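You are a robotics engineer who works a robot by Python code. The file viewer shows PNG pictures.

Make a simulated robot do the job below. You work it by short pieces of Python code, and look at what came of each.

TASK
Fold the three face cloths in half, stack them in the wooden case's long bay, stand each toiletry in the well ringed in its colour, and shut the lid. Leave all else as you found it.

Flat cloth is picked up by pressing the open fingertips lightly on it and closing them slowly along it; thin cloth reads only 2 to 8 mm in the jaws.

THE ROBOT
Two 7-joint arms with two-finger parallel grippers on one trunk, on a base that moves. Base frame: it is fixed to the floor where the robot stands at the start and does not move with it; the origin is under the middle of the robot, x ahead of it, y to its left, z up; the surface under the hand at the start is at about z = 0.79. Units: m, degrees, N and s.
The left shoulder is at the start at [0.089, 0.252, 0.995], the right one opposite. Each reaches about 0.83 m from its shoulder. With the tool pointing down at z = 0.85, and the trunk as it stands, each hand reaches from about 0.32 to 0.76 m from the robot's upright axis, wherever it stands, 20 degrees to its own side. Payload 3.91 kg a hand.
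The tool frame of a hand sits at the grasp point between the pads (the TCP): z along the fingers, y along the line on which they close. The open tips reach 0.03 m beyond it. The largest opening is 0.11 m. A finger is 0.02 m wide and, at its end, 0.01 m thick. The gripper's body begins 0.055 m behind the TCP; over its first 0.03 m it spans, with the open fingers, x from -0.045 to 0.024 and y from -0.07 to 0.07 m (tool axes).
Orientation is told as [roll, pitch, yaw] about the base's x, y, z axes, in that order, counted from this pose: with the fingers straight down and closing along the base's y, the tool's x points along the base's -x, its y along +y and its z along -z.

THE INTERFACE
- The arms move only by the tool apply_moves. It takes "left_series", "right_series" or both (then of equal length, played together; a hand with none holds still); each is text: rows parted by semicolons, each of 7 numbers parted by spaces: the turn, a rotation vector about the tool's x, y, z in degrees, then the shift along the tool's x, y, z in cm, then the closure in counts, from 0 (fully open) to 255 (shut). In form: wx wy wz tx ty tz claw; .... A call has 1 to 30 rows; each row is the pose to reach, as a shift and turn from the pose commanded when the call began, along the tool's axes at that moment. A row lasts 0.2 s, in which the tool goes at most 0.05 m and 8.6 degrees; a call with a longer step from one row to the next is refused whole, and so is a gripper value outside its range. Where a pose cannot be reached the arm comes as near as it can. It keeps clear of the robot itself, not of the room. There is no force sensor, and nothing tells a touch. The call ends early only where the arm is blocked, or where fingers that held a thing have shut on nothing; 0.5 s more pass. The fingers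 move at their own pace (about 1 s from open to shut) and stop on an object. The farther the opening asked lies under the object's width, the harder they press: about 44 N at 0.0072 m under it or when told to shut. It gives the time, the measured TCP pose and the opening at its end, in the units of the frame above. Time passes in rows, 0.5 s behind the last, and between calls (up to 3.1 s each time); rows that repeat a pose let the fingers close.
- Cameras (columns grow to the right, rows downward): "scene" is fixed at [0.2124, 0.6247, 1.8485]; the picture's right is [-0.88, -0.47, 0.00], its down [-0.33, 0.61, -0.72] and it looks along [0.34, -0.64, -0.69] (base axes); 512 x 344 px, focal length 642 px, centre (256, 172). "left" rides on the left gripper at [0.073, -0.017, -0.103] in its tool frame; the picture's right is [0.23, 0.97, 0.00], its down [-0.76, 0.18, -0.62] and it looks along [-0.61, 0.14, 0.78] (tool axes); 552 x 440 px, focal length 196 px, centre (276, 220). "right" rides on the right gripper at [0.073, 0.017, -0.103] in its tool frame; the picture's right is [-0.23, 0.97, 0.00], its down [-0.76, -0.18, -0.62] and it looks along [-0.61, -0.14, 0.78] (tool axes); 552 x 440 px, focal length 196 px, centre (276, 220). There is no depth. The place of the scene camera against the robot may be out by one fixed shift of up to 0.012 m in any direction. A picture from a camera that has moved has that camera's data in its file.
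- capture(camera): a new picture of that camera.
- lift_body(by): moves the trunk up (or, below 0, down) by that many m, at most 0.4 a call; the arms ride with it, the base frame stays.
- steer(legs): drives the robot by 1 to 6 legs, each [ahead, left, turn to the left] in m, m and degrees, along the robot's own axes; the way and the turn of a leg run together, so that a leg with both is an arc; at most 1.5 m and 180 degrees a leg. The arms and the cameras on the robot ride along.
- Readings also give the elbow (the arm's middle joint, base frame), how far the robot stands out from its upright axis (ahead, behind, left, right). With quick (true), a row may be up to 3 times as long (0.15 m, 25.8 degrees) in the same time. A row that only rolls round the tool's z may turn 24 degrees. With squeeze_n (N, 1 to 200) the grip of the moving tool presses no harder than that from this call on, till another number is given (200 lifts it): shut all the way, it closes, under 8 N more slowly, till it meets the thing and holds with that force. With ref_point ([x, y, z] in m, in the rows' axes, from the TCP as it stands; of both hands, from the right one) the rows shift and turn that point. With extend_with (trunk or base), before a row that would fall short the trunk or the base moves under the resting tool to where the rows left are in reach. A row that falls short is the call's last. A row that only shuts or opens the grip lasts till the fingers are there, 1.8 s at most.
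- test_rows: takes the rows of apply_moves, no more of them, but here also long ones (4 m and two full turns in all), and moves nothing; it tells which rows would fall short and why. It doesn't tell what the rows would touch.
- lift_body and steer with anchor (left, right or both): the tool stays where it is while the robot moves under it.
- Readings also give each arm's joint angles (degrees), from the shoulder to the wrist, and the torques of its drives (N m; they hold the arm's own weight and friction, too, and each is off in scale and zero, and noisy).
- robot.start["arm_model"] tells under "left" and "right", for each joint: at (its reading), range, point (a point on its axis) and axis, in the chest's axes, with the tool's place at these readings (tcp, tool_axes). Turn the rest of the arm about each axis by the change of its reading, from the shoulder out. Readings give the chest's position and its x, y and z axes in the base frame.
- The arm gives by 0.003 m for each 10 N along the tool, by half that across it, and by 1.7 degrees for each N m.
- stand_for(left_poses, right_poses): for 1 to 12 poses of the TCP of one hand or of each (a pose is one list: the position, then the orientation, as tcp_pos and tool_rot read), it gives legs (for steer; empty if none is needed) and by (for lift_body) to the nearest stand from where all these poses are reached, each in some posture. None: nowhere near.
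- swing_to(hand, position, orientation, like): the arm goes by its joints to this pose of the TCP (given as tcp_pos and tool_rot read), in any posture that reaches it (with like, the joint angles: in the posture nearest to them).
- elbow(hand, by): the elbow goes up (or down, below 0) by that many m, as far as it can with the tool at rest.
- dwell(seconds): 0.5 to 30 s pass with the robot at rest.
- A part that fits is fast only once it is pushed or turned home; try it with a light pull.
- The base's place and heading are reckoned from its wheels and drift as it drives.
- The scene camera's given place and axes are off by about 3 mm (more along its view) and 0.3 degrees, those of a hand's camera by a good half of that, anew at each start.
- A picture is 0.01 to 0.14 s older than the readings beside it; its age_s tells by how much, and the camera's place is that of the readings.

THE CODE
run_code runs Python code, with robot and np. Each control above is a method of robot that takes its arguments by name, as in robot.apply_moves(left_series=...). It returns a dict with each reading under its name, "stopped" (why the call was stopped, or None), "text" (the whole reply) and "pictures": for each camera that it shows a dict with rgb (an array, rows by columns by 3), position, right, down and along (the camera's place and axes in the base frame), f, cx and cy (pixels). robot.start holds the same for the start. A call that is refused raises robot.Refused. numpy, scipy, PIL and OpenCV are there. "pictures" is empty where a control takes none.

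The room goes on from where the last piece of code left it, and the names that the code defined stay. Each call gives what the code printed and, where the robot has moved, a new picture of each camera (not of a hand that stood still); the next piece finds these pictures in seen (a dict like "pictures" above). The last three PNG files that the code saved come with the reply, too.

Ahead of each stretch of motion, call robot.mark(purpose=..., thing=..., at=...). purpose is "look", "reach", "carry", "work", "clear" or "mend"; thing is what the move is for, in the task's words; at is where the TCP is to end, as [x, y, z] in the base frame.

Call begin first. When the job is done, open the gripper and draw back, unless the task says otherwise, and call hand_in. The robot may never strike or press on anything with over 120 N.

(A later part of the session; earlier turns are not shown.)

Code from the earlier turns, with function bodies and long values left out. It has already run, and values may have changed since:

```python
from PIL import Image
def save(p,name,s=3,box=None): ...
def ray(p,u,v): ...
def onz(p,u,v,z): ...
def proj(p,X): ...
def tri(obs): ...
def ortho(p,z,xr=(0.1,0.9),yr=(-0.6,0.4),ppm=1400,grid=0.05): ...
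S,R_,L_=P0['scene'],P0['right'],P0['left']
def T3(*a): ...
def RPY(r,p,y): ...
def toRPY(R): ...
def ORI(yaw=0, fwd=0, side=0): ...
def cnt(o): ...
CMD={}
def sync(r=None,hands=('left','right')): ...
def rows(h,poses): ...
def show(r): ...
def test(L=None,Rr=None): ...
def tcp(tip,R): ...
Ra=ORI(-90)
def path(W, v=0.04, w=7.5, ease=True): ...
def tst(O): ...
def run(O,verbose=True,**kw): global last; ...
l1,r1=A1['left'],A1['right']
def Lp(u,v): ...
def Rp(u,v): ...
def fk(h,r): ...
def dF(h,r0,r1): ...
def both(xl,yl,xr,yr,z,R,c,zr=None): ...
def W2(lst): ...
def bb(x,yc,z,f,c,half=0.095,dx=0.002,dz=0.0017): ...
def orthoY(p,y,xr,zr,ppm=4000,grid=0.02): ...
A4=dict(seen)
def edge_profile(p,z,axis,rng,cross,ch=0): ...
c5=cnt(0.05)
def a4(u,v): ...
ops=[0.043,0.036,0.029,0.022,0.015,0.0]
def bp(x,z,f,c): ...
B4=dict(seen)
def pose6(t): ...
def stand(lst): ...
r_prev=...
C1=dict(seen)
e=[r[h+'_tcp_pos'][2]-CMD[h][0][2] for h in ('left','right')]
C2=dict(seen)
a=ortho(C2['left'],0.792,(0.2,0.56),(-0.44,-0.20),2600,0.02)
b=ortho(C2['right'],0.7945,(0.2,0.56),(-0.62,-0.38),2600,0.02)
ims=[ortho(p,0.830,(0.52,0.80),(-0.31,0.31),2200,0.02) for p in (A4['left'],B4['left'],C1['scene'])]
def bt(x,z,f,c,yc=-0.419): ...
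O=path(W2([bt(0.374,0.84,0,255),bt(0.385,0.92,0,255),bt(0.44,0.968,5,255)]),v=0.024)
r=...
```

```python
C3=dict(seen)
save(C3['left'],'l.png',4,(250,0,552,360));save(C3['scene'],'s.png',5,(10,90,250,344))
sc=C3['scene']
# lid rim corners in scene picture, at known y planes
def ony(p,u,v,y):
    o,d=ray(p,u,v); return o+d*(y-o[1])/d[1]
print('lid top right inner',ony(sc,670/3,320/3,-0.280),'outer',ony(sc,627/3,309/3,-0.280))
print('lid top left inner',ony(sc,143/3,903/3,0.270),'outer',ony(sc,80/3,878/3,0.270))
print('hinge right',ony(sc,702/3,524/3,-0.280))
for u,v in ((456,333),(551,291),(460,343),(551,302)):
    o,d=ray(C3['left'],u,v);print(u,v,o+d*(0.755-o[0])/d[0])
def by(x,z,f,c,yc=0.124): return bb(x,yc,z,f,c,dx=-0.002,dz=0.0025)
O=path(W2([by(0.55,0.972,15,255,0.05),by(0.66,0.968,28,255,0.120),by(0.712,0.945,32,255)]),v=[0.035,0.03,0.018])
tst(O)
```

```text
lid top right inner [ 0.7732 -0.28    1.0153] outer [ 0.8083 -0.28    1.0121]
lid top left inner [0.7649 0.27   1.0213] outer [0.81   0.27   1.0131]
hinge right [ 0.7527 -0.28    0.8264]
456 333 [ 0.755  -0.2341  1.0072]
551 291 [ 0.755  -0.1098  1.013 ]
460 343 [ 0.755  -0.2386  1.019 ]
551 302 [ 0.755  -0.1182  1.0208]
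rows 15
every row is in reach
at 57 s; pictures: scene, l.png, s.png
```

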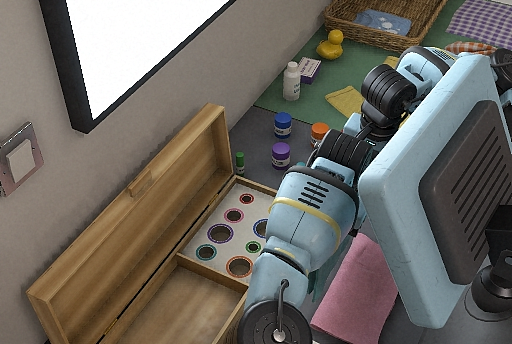

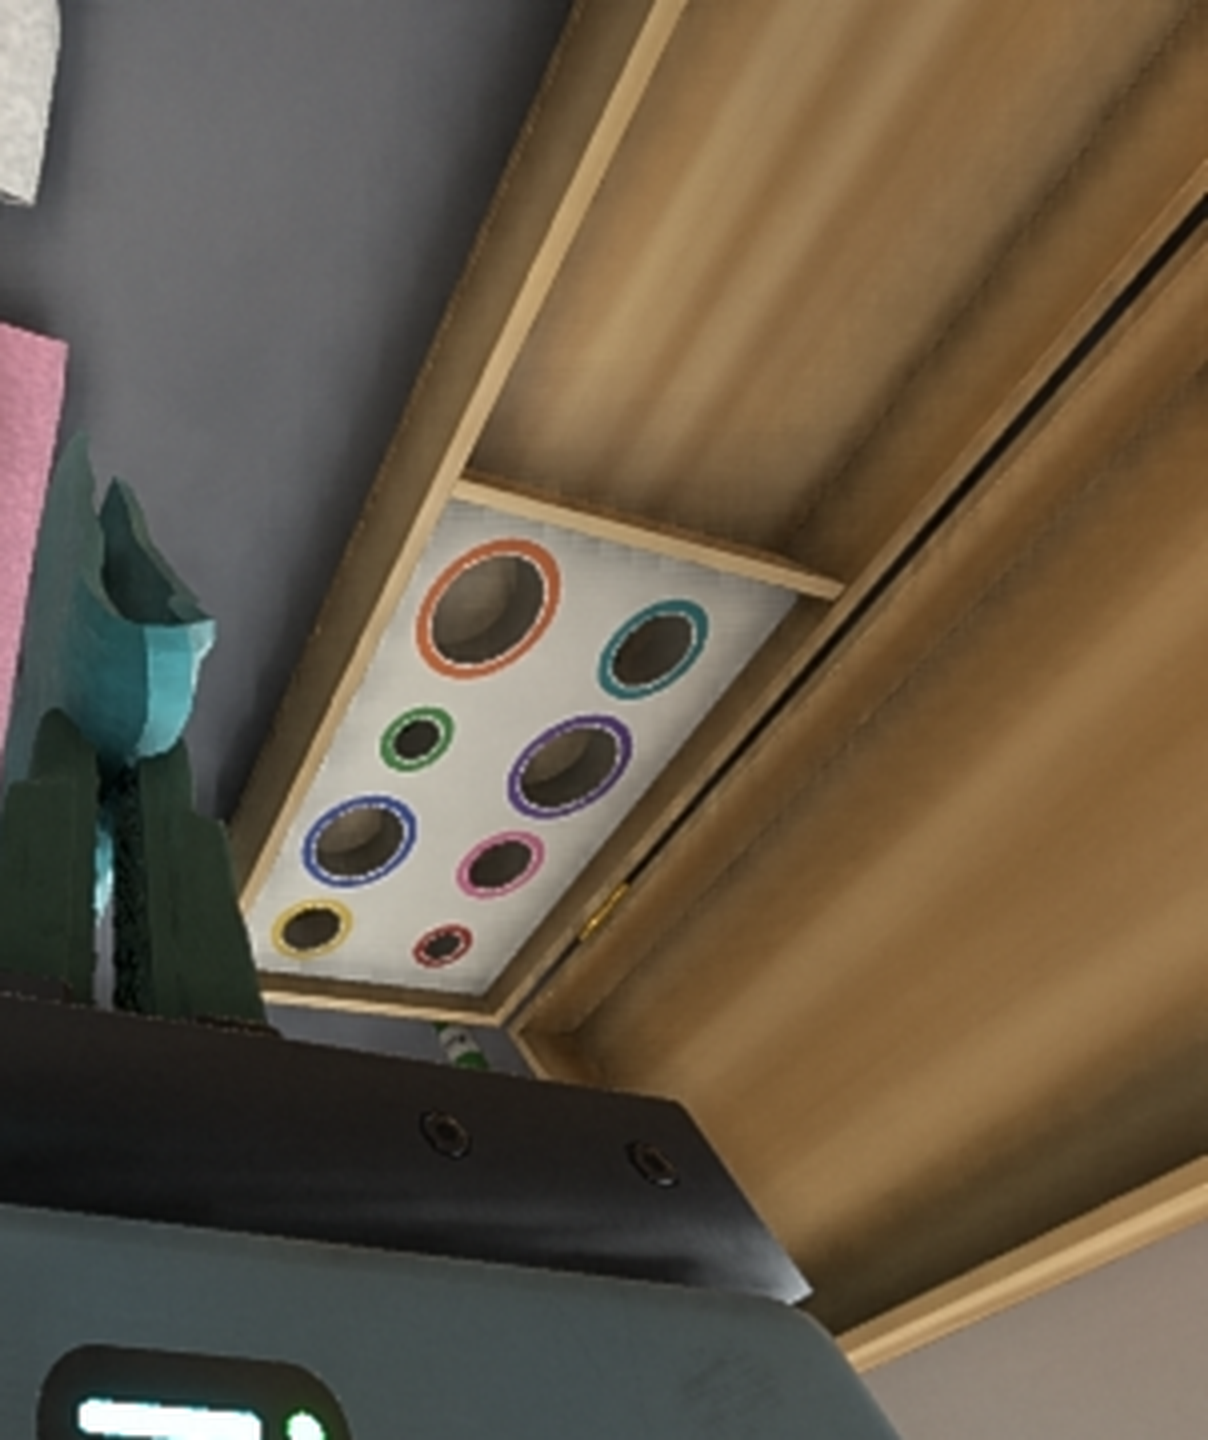

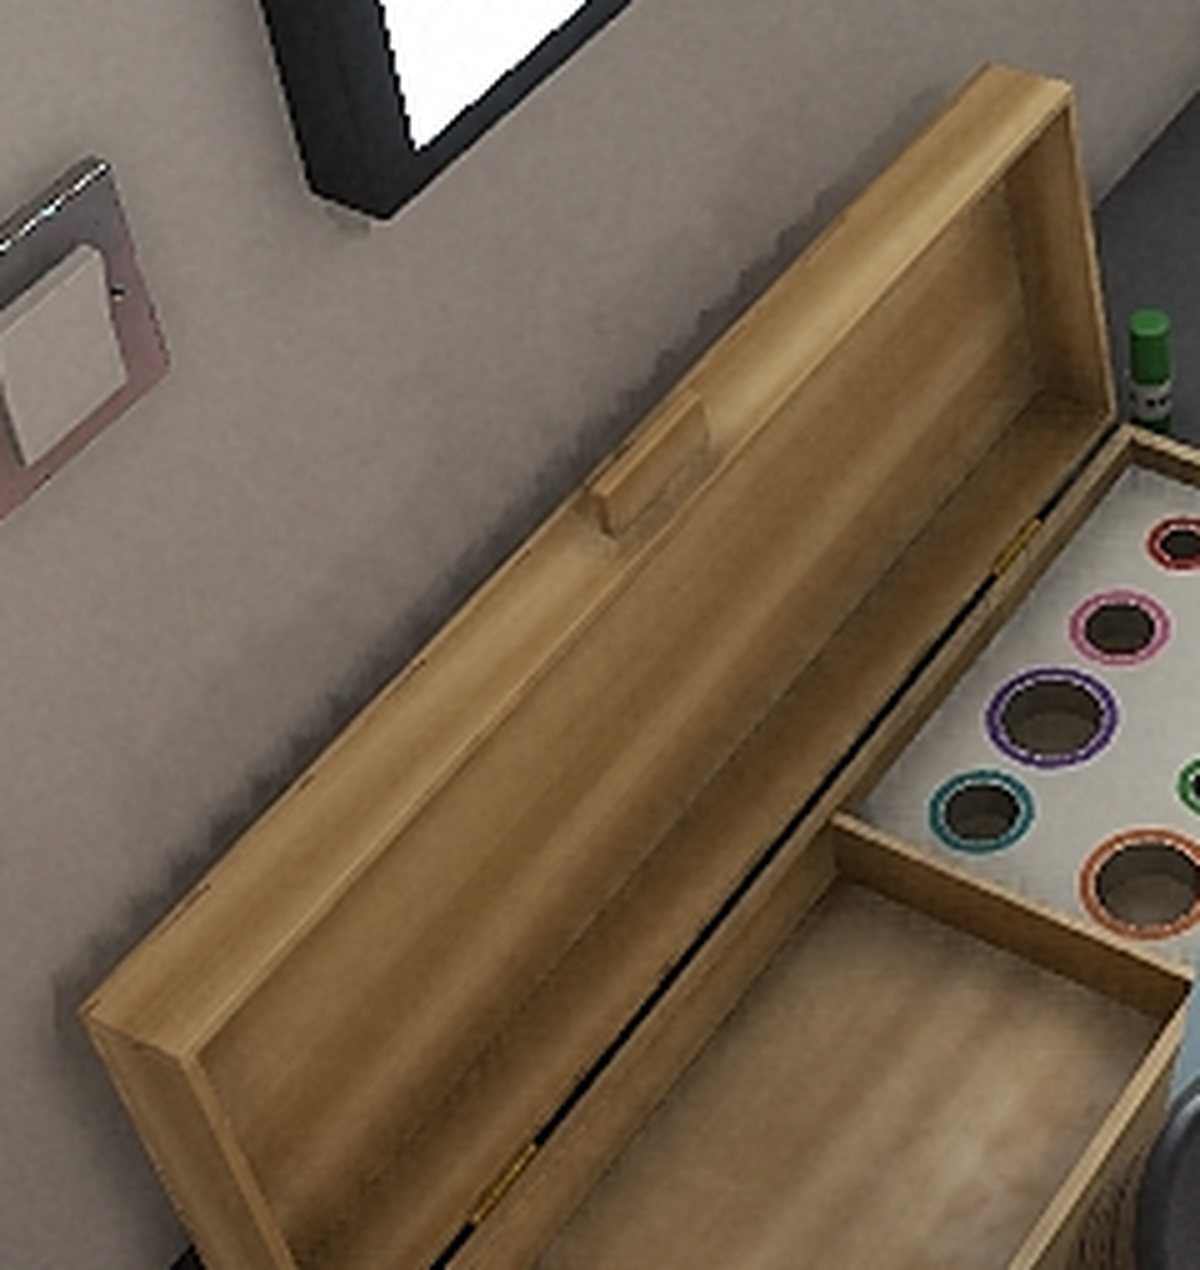

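```python
robot.mark(purpose="carry",thing="teal face cloth",at=[0.696,0.124,0.97])
r=run(O)
```

```text
left tcp [0.6974, 0.2175, 0.9708] err mm [ 0.3 -1.5  0.4] rot [31.9, 0.1, -90.0] open 0.0055 
   q [138.4, 35.3, -85.8, 81.8, 75.1, -81.0, -42.6] tau [19.87, -0.45, 8.09, -0.46, -0.77, 0.07, -0.08]
right tcp [0.6945, 0.0278, 0.9725] err mm [-0.6 -1.2 -0.4] rot [31.9, 0.3, -89.9] open 0.0042 
   q [145.0, -1.3, -97.2, 56.7, -96.9, 76.9, -30.7] tau [21.77, 3.04, 5.54, -2.48, -0.75, -0.17, -0.01]
at 61 s; pictures: scene, right, left
```

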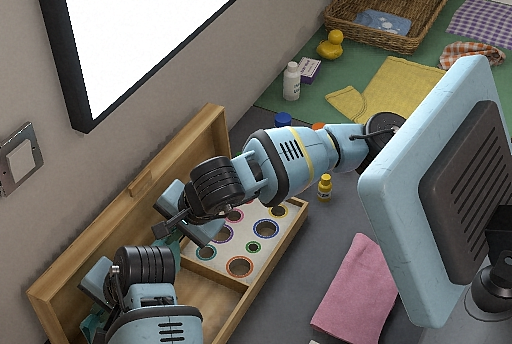

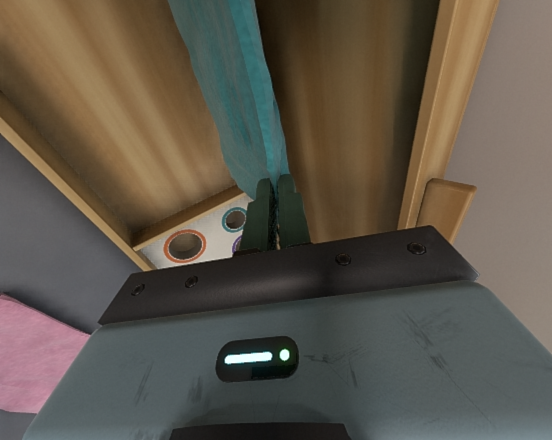

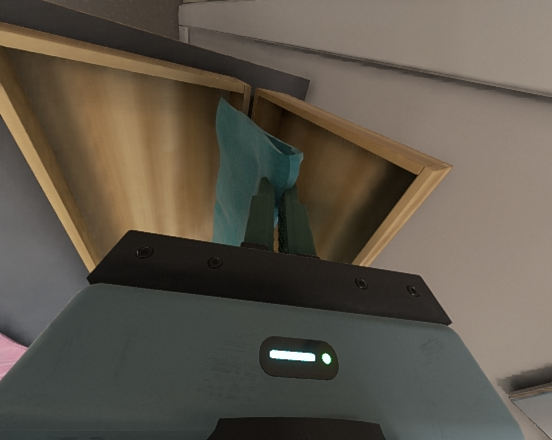

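```python
C4=dict(seen)
ims=[ortho(p,0.828,(0.52,0.80),(-0.15,0.31),2600,0.02) for p in (C4['left'],C4['right'])]
Image.fromarray(np.vstack(ims)).save('s.png')
save(C4['left'],'l.png',5,(130,60,400,260))
Image.fromarray(orthoY(C4['left'],0.252,(0.62,0.8),(0.78,0.98))).save('r.png')
```

```text
at 61 s; pictures: s.png, l.png, r.png
```

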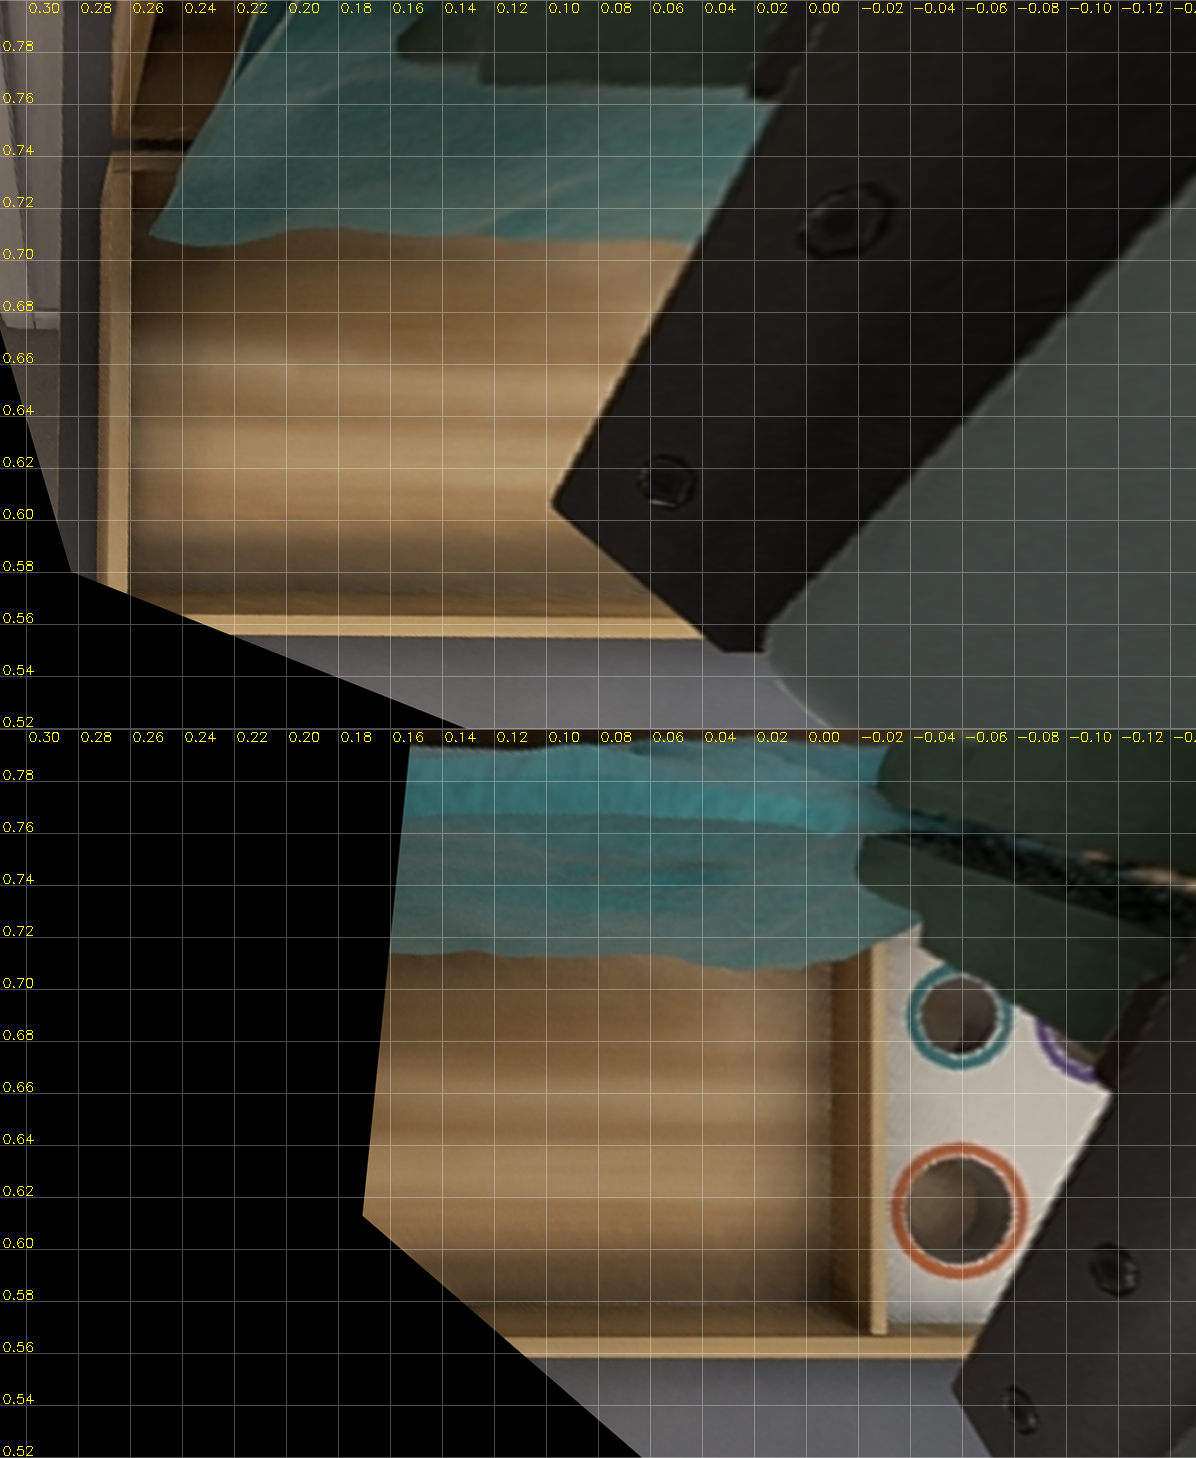

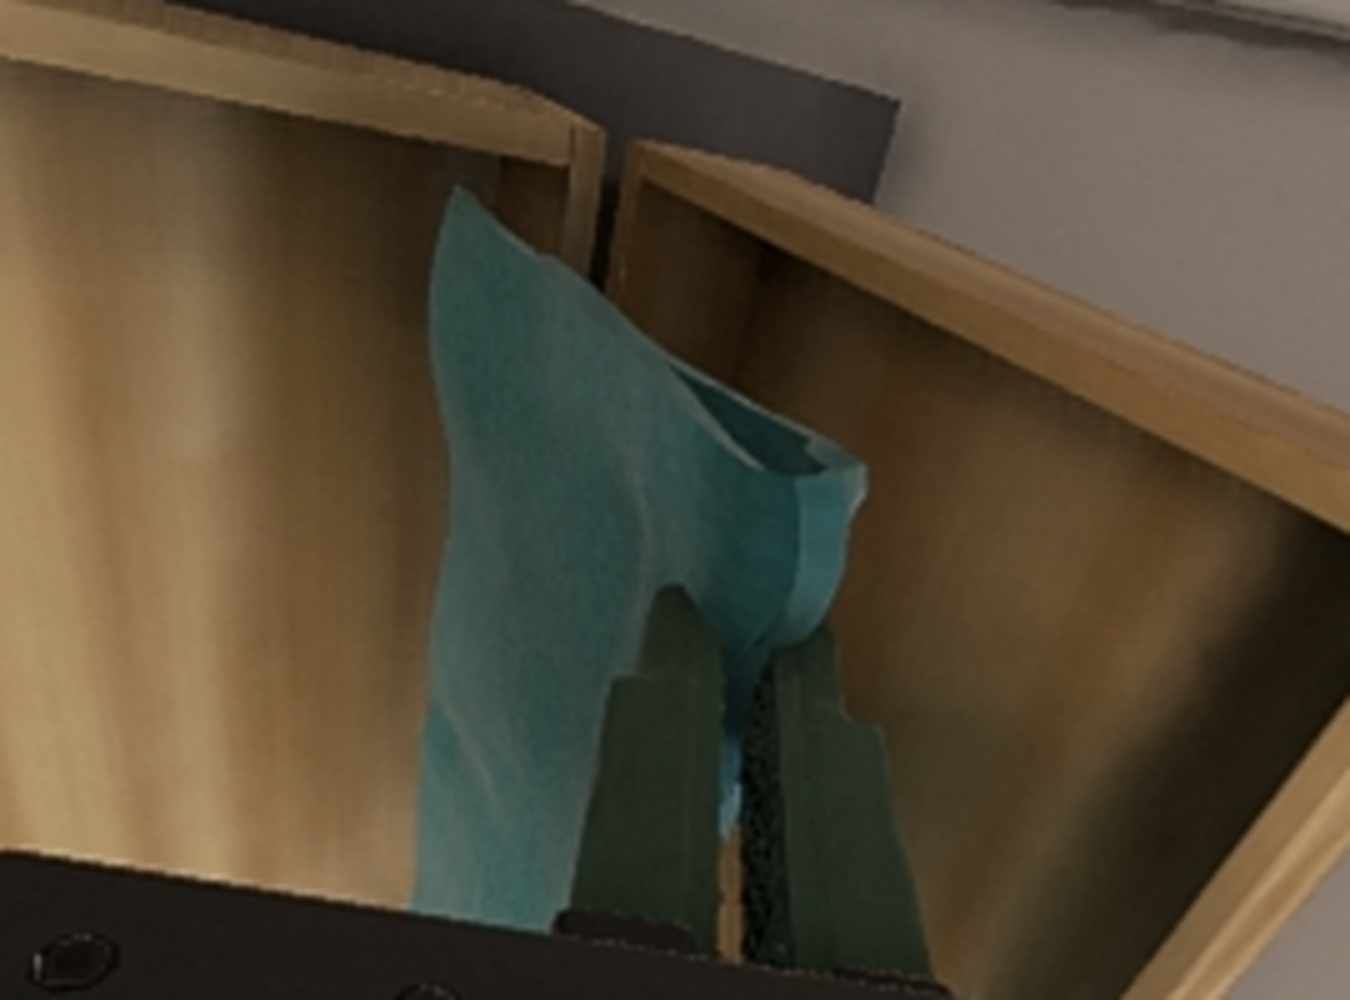

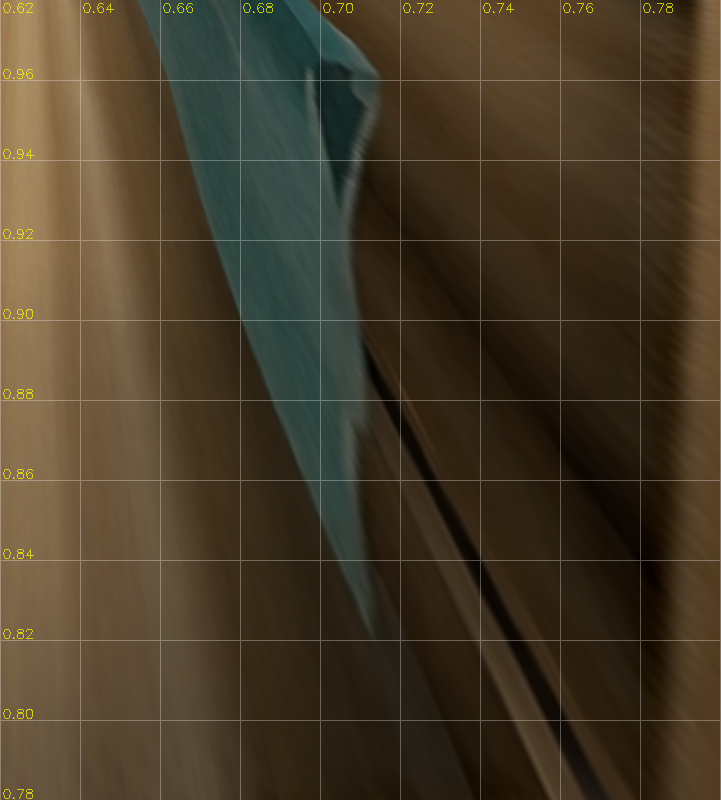

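```python
def tool_pt(p,u,v,tcp_pos,R,x=0.01):
    o,d=ray(p,u,v);o=R.T@(o-tcp_pos);d=R.T@d;return o+d*(x-o[0])/d[0]
R1=RPY(-0.2,0.1,-90.3);p1=np.array([0.3744,0.242,0.8647])
for u,v in ((741,530),(693,523),(675,550),(662,596),(625,598),(595,680),(548,772),(515,790)):
    print(u,v,tool_pt(l1,60+u/4,40+v/4,p1,R1))
# bay floor height from the far floor line
pl=C4['left'];o,d=ray(pl,130+500/5,60+160/5);print(o+d*(0.735-o[0])/d[0])
pr=C4['right']
for h,p,xl,xw in (('left',pl,0.572,0.563),('right',pr,0.579,0.566)):
    o=p['position'];print(h,o,o[2]-(o[2]-0.828)*(xw-o[0])/(xl-o[0]))
o=pr['position'];print(o[2]-(o[2]-0.828)*(-0.025-o[1])/(-0.010-o[1]))
```

```text
741 530 [ 0.01   -0.025   0.0245]
693 523 [ 0.01   -0.0332  0.0233]
675 550 [ 0.01   -0.0343  0.0124]
662 596 [ 0.01   -0.0334 -0.0022]
625 598 [ 0.01   -0.0383 -0.0048]
595 680 [ 0.01   -0.0372 -0.0248]
548 772 [ 0.01   -0.0377 -0.042 ]
515 790 [ 0.01   -0.04   -0.0453]
[0.735  0.2529 0.7887]
left [0.6277 0.2901 1.0507] 0.792016157989228
right [0.6542 0.0989 1.0691] 0.7863204787234042
0.7947906336088153
at 61 s; pictures: none, as the robot has not moved
```

```python
def lay(yc,dz=0.0,x_end=0.597):
    f=lambda x,z,a:by(x,z+dz,a,255,yc)
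    return [f(0.723,0.926,33),f(0.720,0.911,33),f(0.706,0.901,32),f(0.678,0.888,31),f(0.638,0.858,29),f(x_end+0.009,0.824,27),f(x_end,0.809,26)]
def letgo(yc,dz=0.0,x_end=0.597):
    g=lambda x,z,a,o:by(x,z+dz,a,cnt(o),yc)
    return [g(x_end+0.004,0.812,26,0.020),g(x_end+0.001,0.820,26,0.020),g(x_end-0.006,0.835,25,0.022),g(x_end-0.016,0.855,22,0.026),g(x_end-0.028,0.876,17,0.032)]
robot.mark(purpose="carry",thing="teal face cloth",at=[0.584,0.119,0.836])
O=path(W2(lay(0.119)),v=[0.012,0.008,0.009,0.013,0.016,0.016,0.012]);tst(O);r=run(O)
e=[np.linalg.norm(np.array(r[h+'_tcp_pos'])-CMD[h][0]) for h in ('left','right')]
if max(e)<0.003:
    robot.mark(purpose="clear",thing="teal face cloth",at=[0.56,0.119,0.905])
    r=run(W2(letgo(0.119)))
```

```text
rows 17
every row is in reach
left tcp [0.585, 0.2124, 0.8365] err mm [ 0.2 -1.6  0.5] rot [26.0, 0.1, -89.8] open 0.0055 
   q [129.4, 47.2, -92.2, 111.4, 68.3, -78.8, -22.8] tau [15.25, 1.0, 8.23, -0.2, -0.68, -0.28, -0.14]
right tcp [0.5828, 0.0226, 0.8387] err mm [-0.  -1.4  0.2] rot [26.2, 0.1, -90.1] open 0.0042 
   q [139.3, 8.0, -103.8, 91.0, -103.5, 74.8, -3.9] tau [19.39, 1.46, 6.15, -1.96, -0.21, 0.36, -0.01]
left tcp [0.5612, 0.2122, 0.9051] err mm [-0.  -1.8  0.4] rot [17.0, 0.1, -89.9] open 0.0315 
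   q [137.2, 45.9, -88.2, 108.1, 85.3, -89.2, -27.4] tau [15.48, -1.92, 8.67, -1.09, -0.43, 0.09, -0.03]
right tcp [0.558, 0.0224, 0.9071] err mm [-1.2 -1.6 -0.1] rot [17.0, 0.1, -90.1] open 0.0315 
   q [144.7, 8.4, -97.3, 87.8, -88.0, 82.9, -11.1] tau [19.22, 1.02, 6.93, -2.88, -0.32, -0.16, -0.01]
at 67 s; pictures: scene, right, left
```

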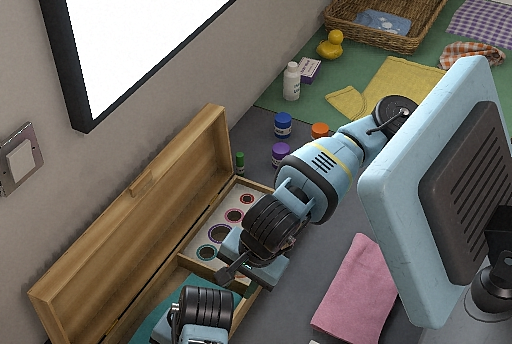

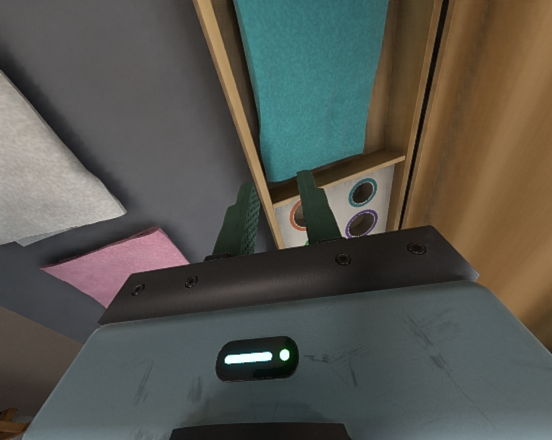

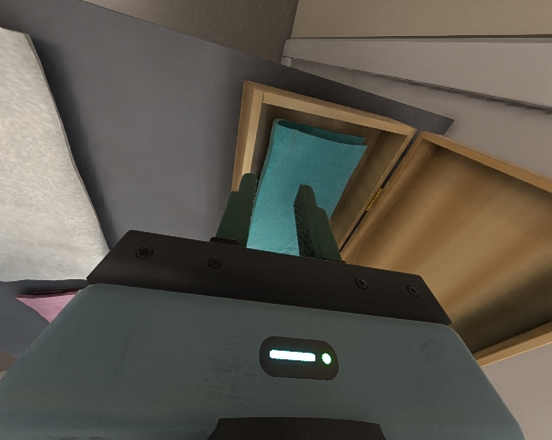

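```python
C5=dict(seen)
ims=[ortho(p,0.803,(0.52,0.78),(-0.06,0.31),2600,0.02) for p in (C5['left'],C5['right'])]
Image.fromarray(np.vstack(ims)).save('s.png')
save(C5['left'],'l.png',5,(220,80,500,280));save(C5['scene'],'r.png',6,(80,220,280,344))
```

```text
at 67 s; pictures: s.png, l.png, r.png
```

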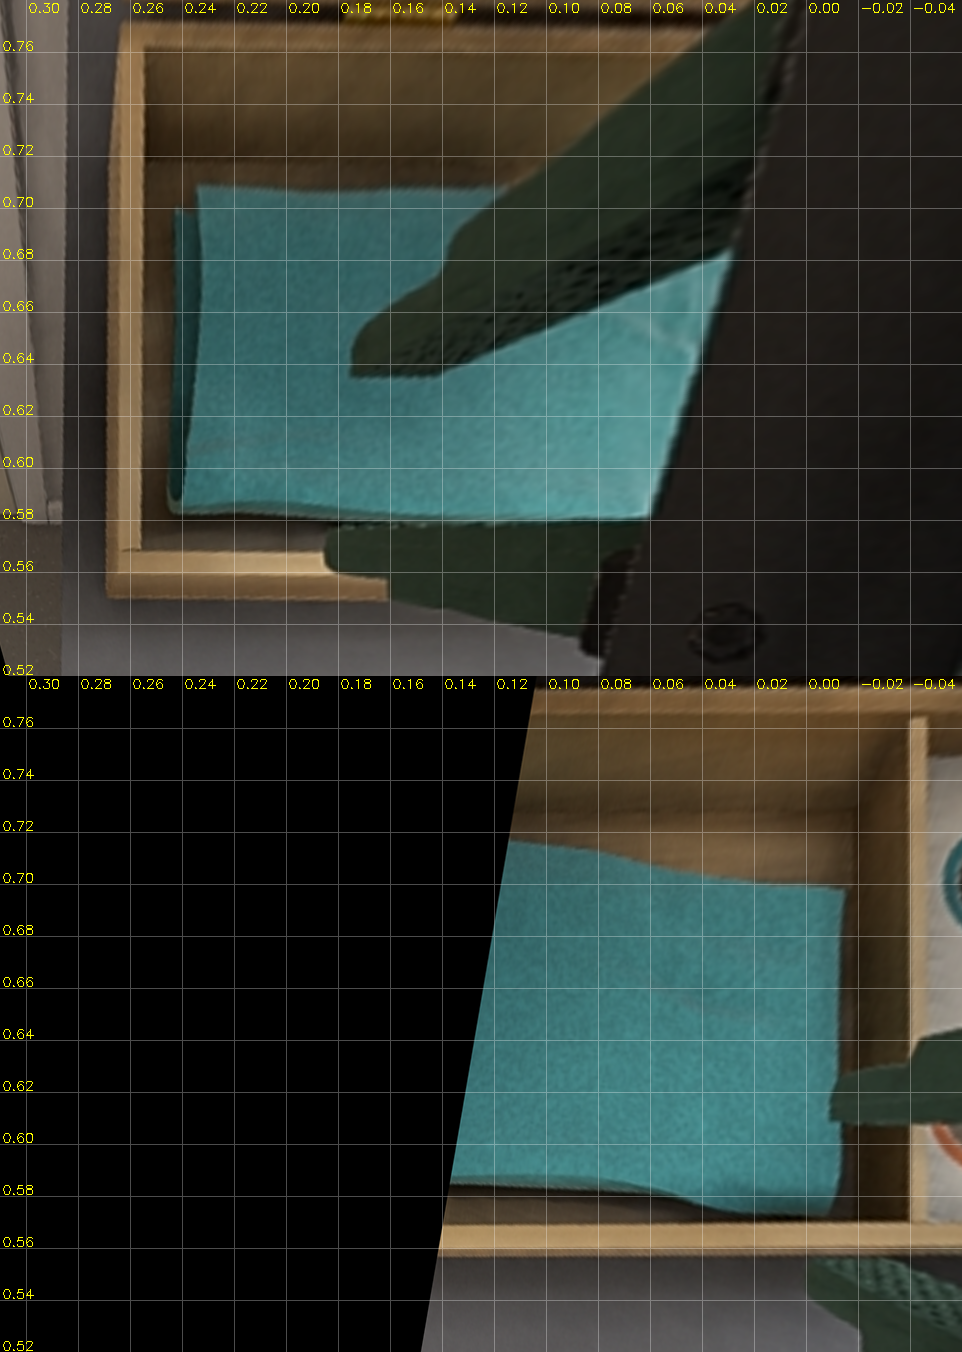

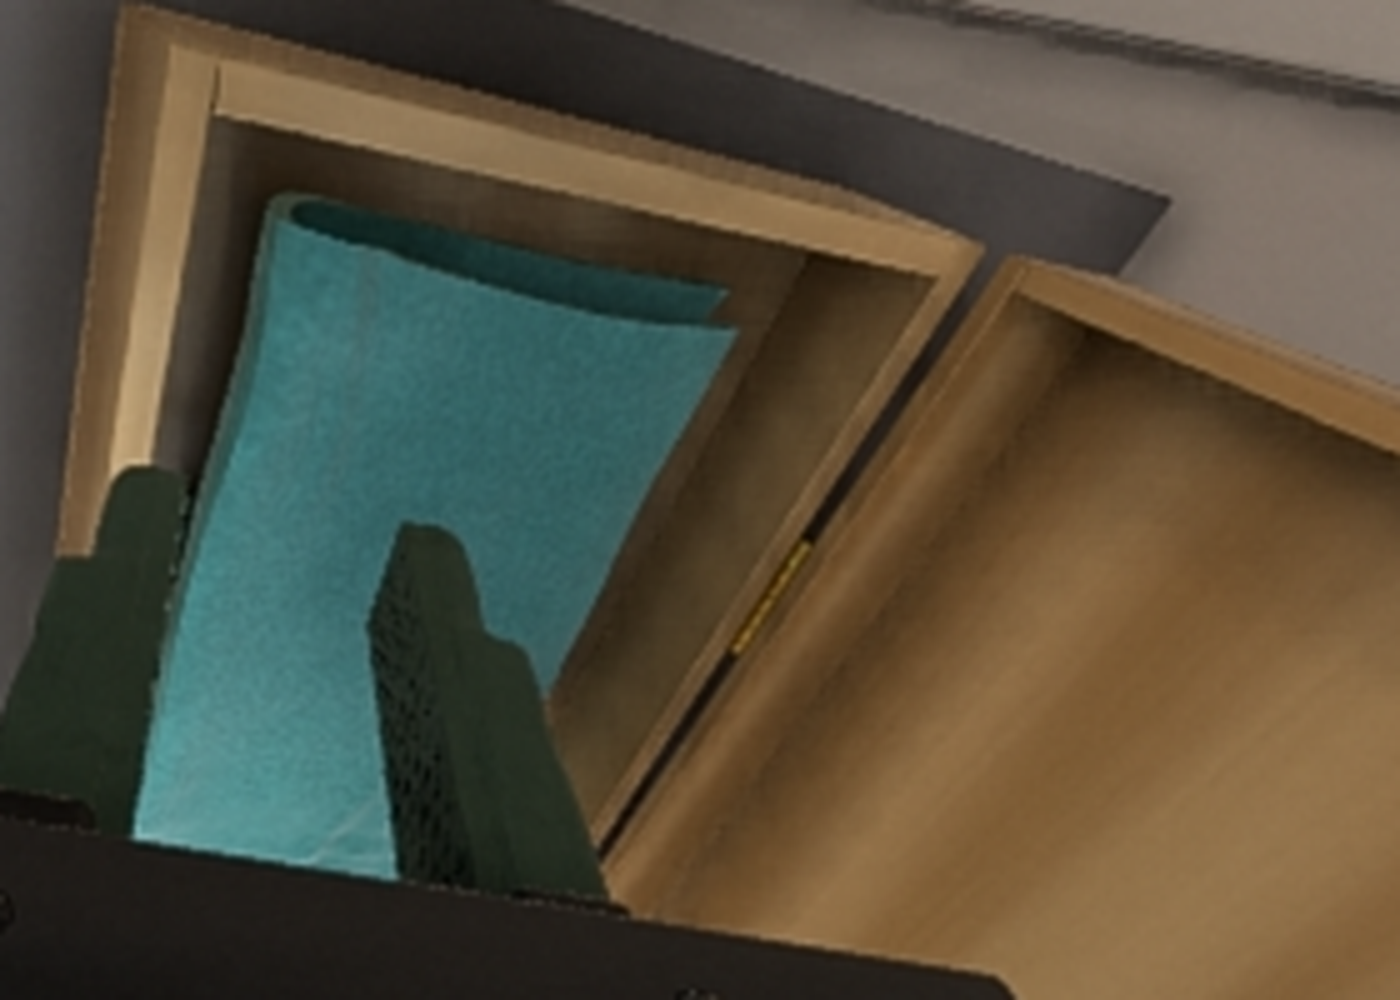

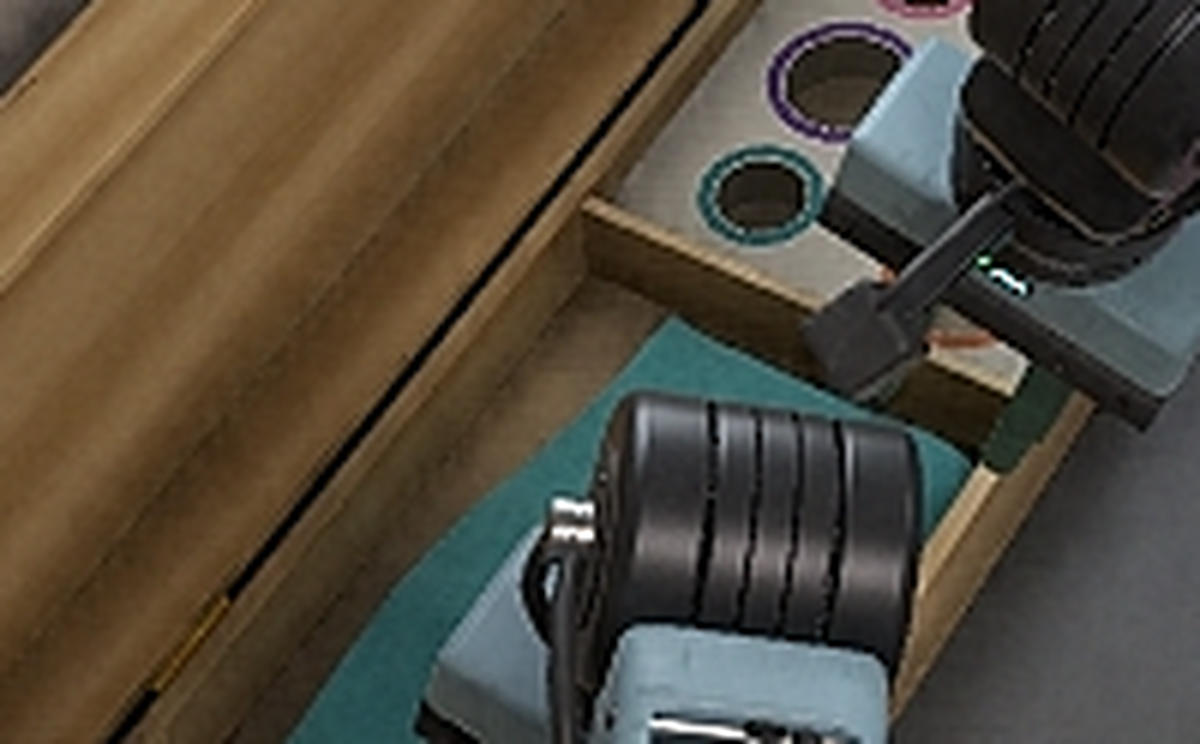

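```python
robot.mark(purpose="reach",thing="pink face cloth",at=[0.435,-0.14,0.857])
c3=cnt(0.031)
O=path(W2([bb(0.50,0.01,0.880,6,c3),bb(0.445,-0.115,0.850,-5,c3,dx=0.006,dz=0.0025),bb(0.431,-0.140,0.826,-7,c3,dx=0.006,dz=0.0025)]),v=[0.04,0.04,0.025])
tst(O);r=run(O);r_prev=r
```

```text
rows 10
every row is in reach
left tcp [0.4311, -0.0463, 0.8553] err mm [-0.6 -1.3 -0.5] rot [-6.8, 0.1, -90.1] open 0.0315 
   q [131.8, 6.6, -88.2, 96.3, 102.8, -91.9, 0.4] tau [16.63, 0.49, 8.48, -0.27, 0.07, -0.06, -0.1]
right tcp [0.4375, -0.2358, 0.8584] err mm [-0.2 -0.8  0.1] rot [-7.1, 0.1, -90.1] open 0.0315 
   q [140.3, 53.6, -97.9, 119.5, -74.3, 92.0, -25.1] tau [14.71, -1.95, 6.83, -1.36, 0.18, -0.09, -0.03]
at 70 s; pictures: scene, right, left
```

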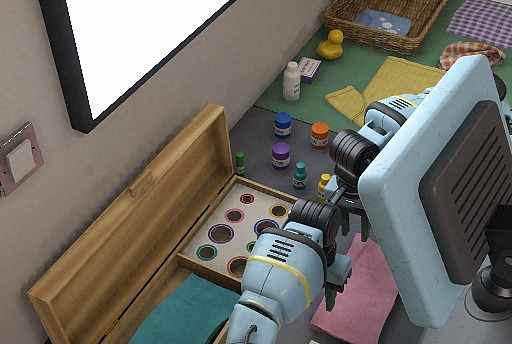

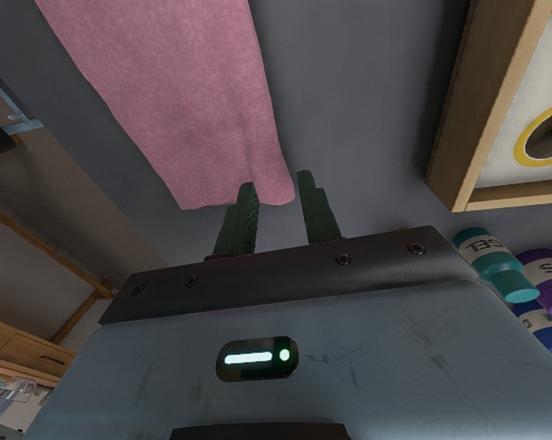

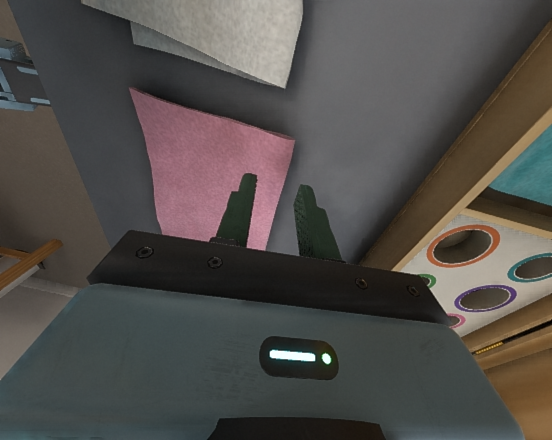

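```python
D1=dict(seen)
a=ortho(D1['left'],0.798,(0.28,0.48),(-0.14,0.06),4000,0.01);b=ortho(D1['right'],0.801,(0.28,0.48),(-0.30,-0.10),4000,0.01)
Image.fromarray(np.hstack([a,b])).save('s.png');save(D1['left'],'l.png',6,(130,60,350,250))
```

```text
at 70 s; pictures: s.png, l.png
```

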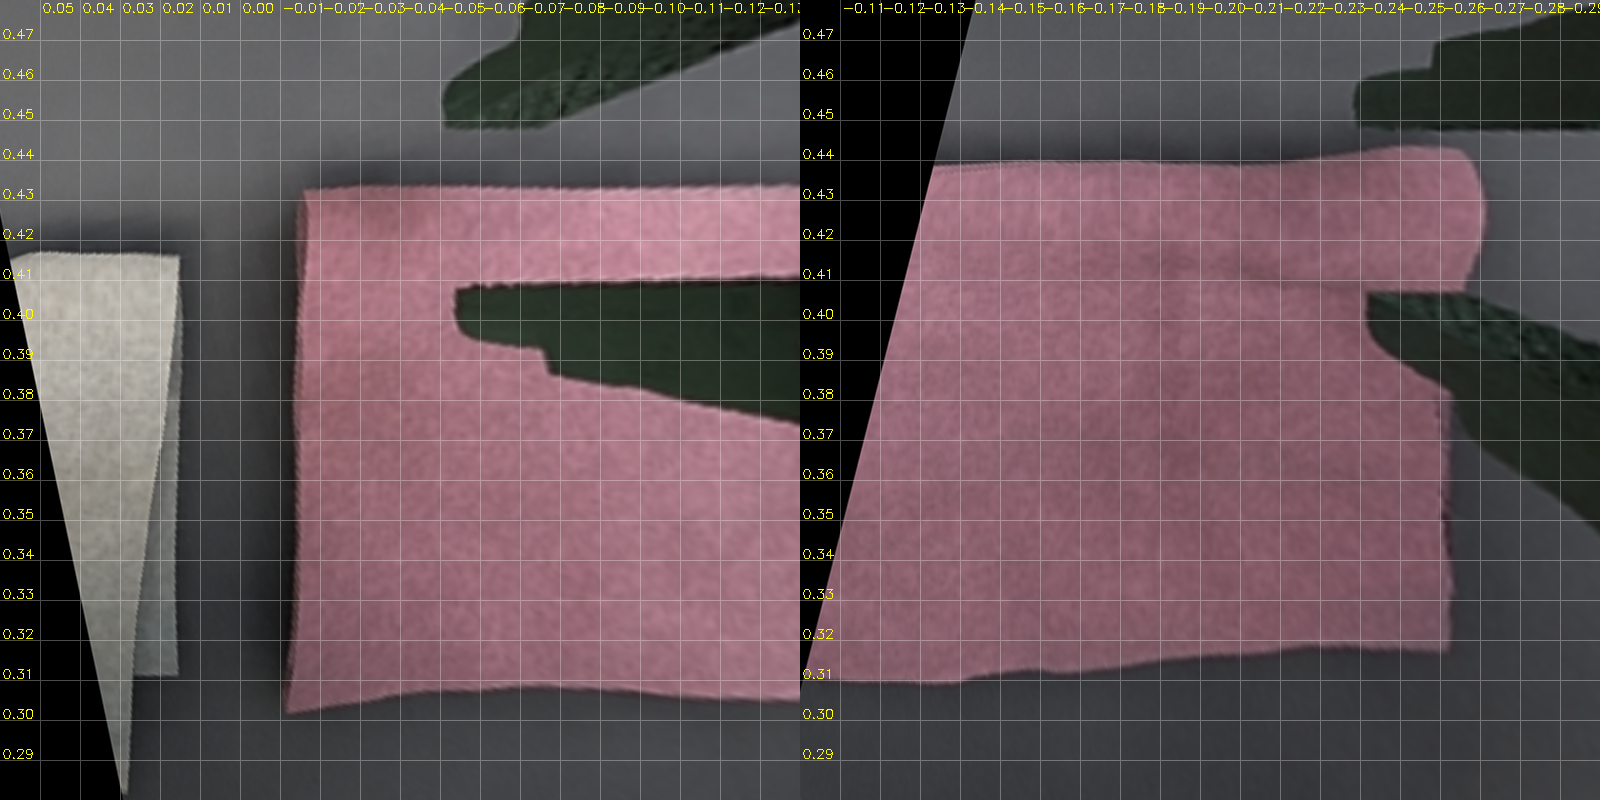

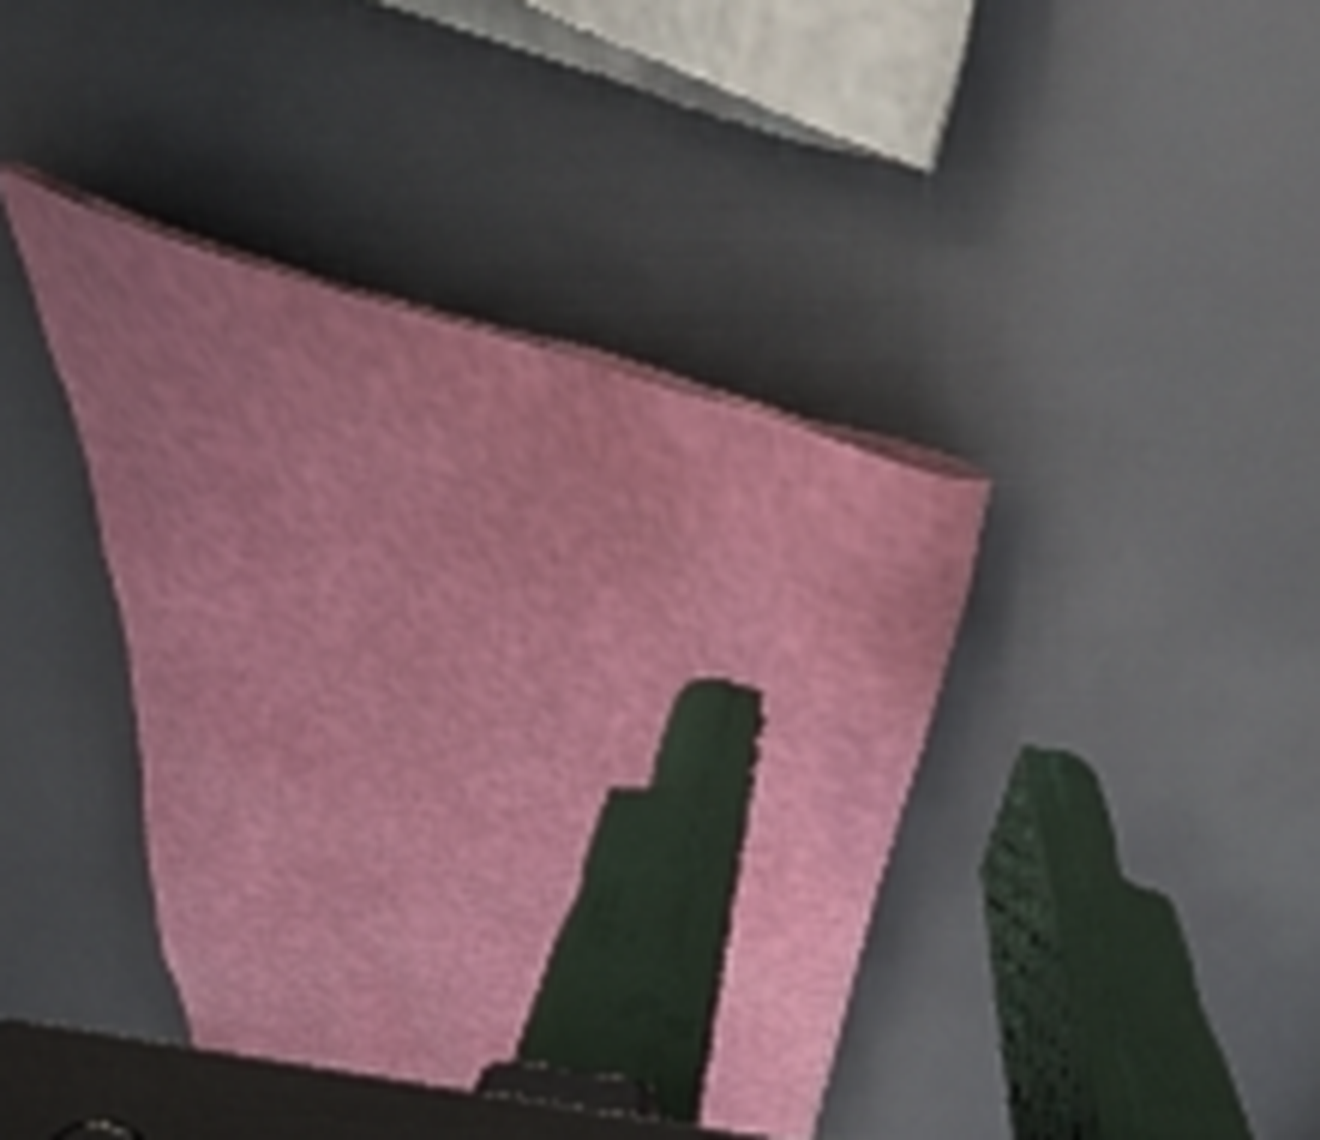

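```python
robot.mark(purpose="reach",thing="pink face cloth",at=[0.435,-0.14,0.822])
R7=ORI(-90,-7)
def crease(xl,xr,yl,yr,zl,zr,o,shut=False,u=(0,0)):
    # xl,xr,zl,zr: where the near finger's inner edge stays
    dx=o/2*np.cos(np.radians(7));dz=-o/2*np.sin(np.radians(7))
    return both(xl+dx+u[0],yl,xr+dx+u[1],yr,zl+dz,R7,255 if shut else cnt(o),zr=zr+dz)
G=(0.411,0.420,-0.045,-0.235)
O=path(W2([crease(*G,0.806,0.8085,0.031),crease(*G,0.7925,0.795,0.031)]),v=[0.02,0.005])
r=run(O)
for h in ('left','right'): print(h,dF(h,r_prev,r))
```

```text
left tcp [0.4297, -0.0463, 0.8209] err mm [-0.3 -1.3  0.5] rot [-6.8, 0.1, -90.1] open 0.0315 
   q [128.7, 6.7, -90.4, 97.2, 99.5, -89.6, 0.7] tau [16.15, -0.18, 7.9, -0.53, 0.04, -0.2, -0.17]
right tcp [0.4386, -0.2355, 0.8236] err mm [-0.4 -0.5  0.7] rot [-7.1, 0.1, -90.1] open 0.0315 
   q [137.7, 53.5, -100.8, 119.8, -78.2, 88.3, -25.2] tau [14.47, -2.19, 6.19, -1.06, 0.09, -0.2, -0.04]
left [-0.1579  1.1997  1.9501]
right [ 0.3244 -0.4315  1.2711]
at 71 s; pictures: scene, right, left
```

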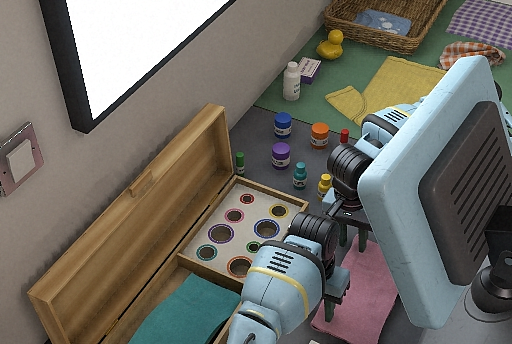

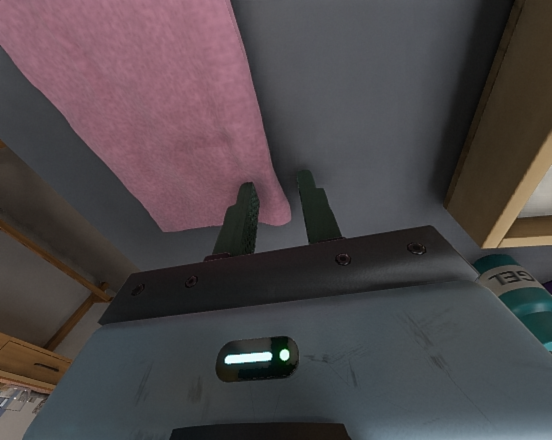

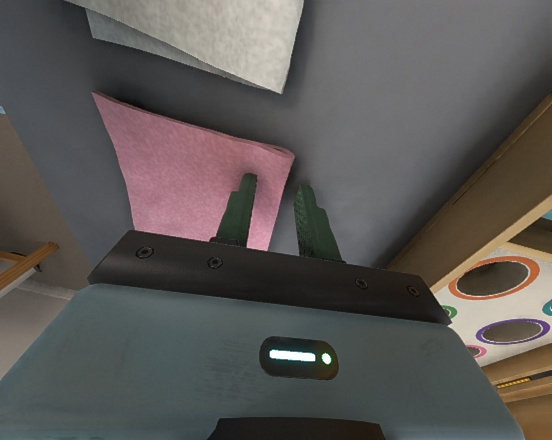

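```python
D2=dict(seen)
save(D2['left'],'l.png',9,(210,120,350,230));save(D2['right'],'r.png',9,(200,130,340,250))
```

```text
at 71 s; pictures: l.png, r.png
```

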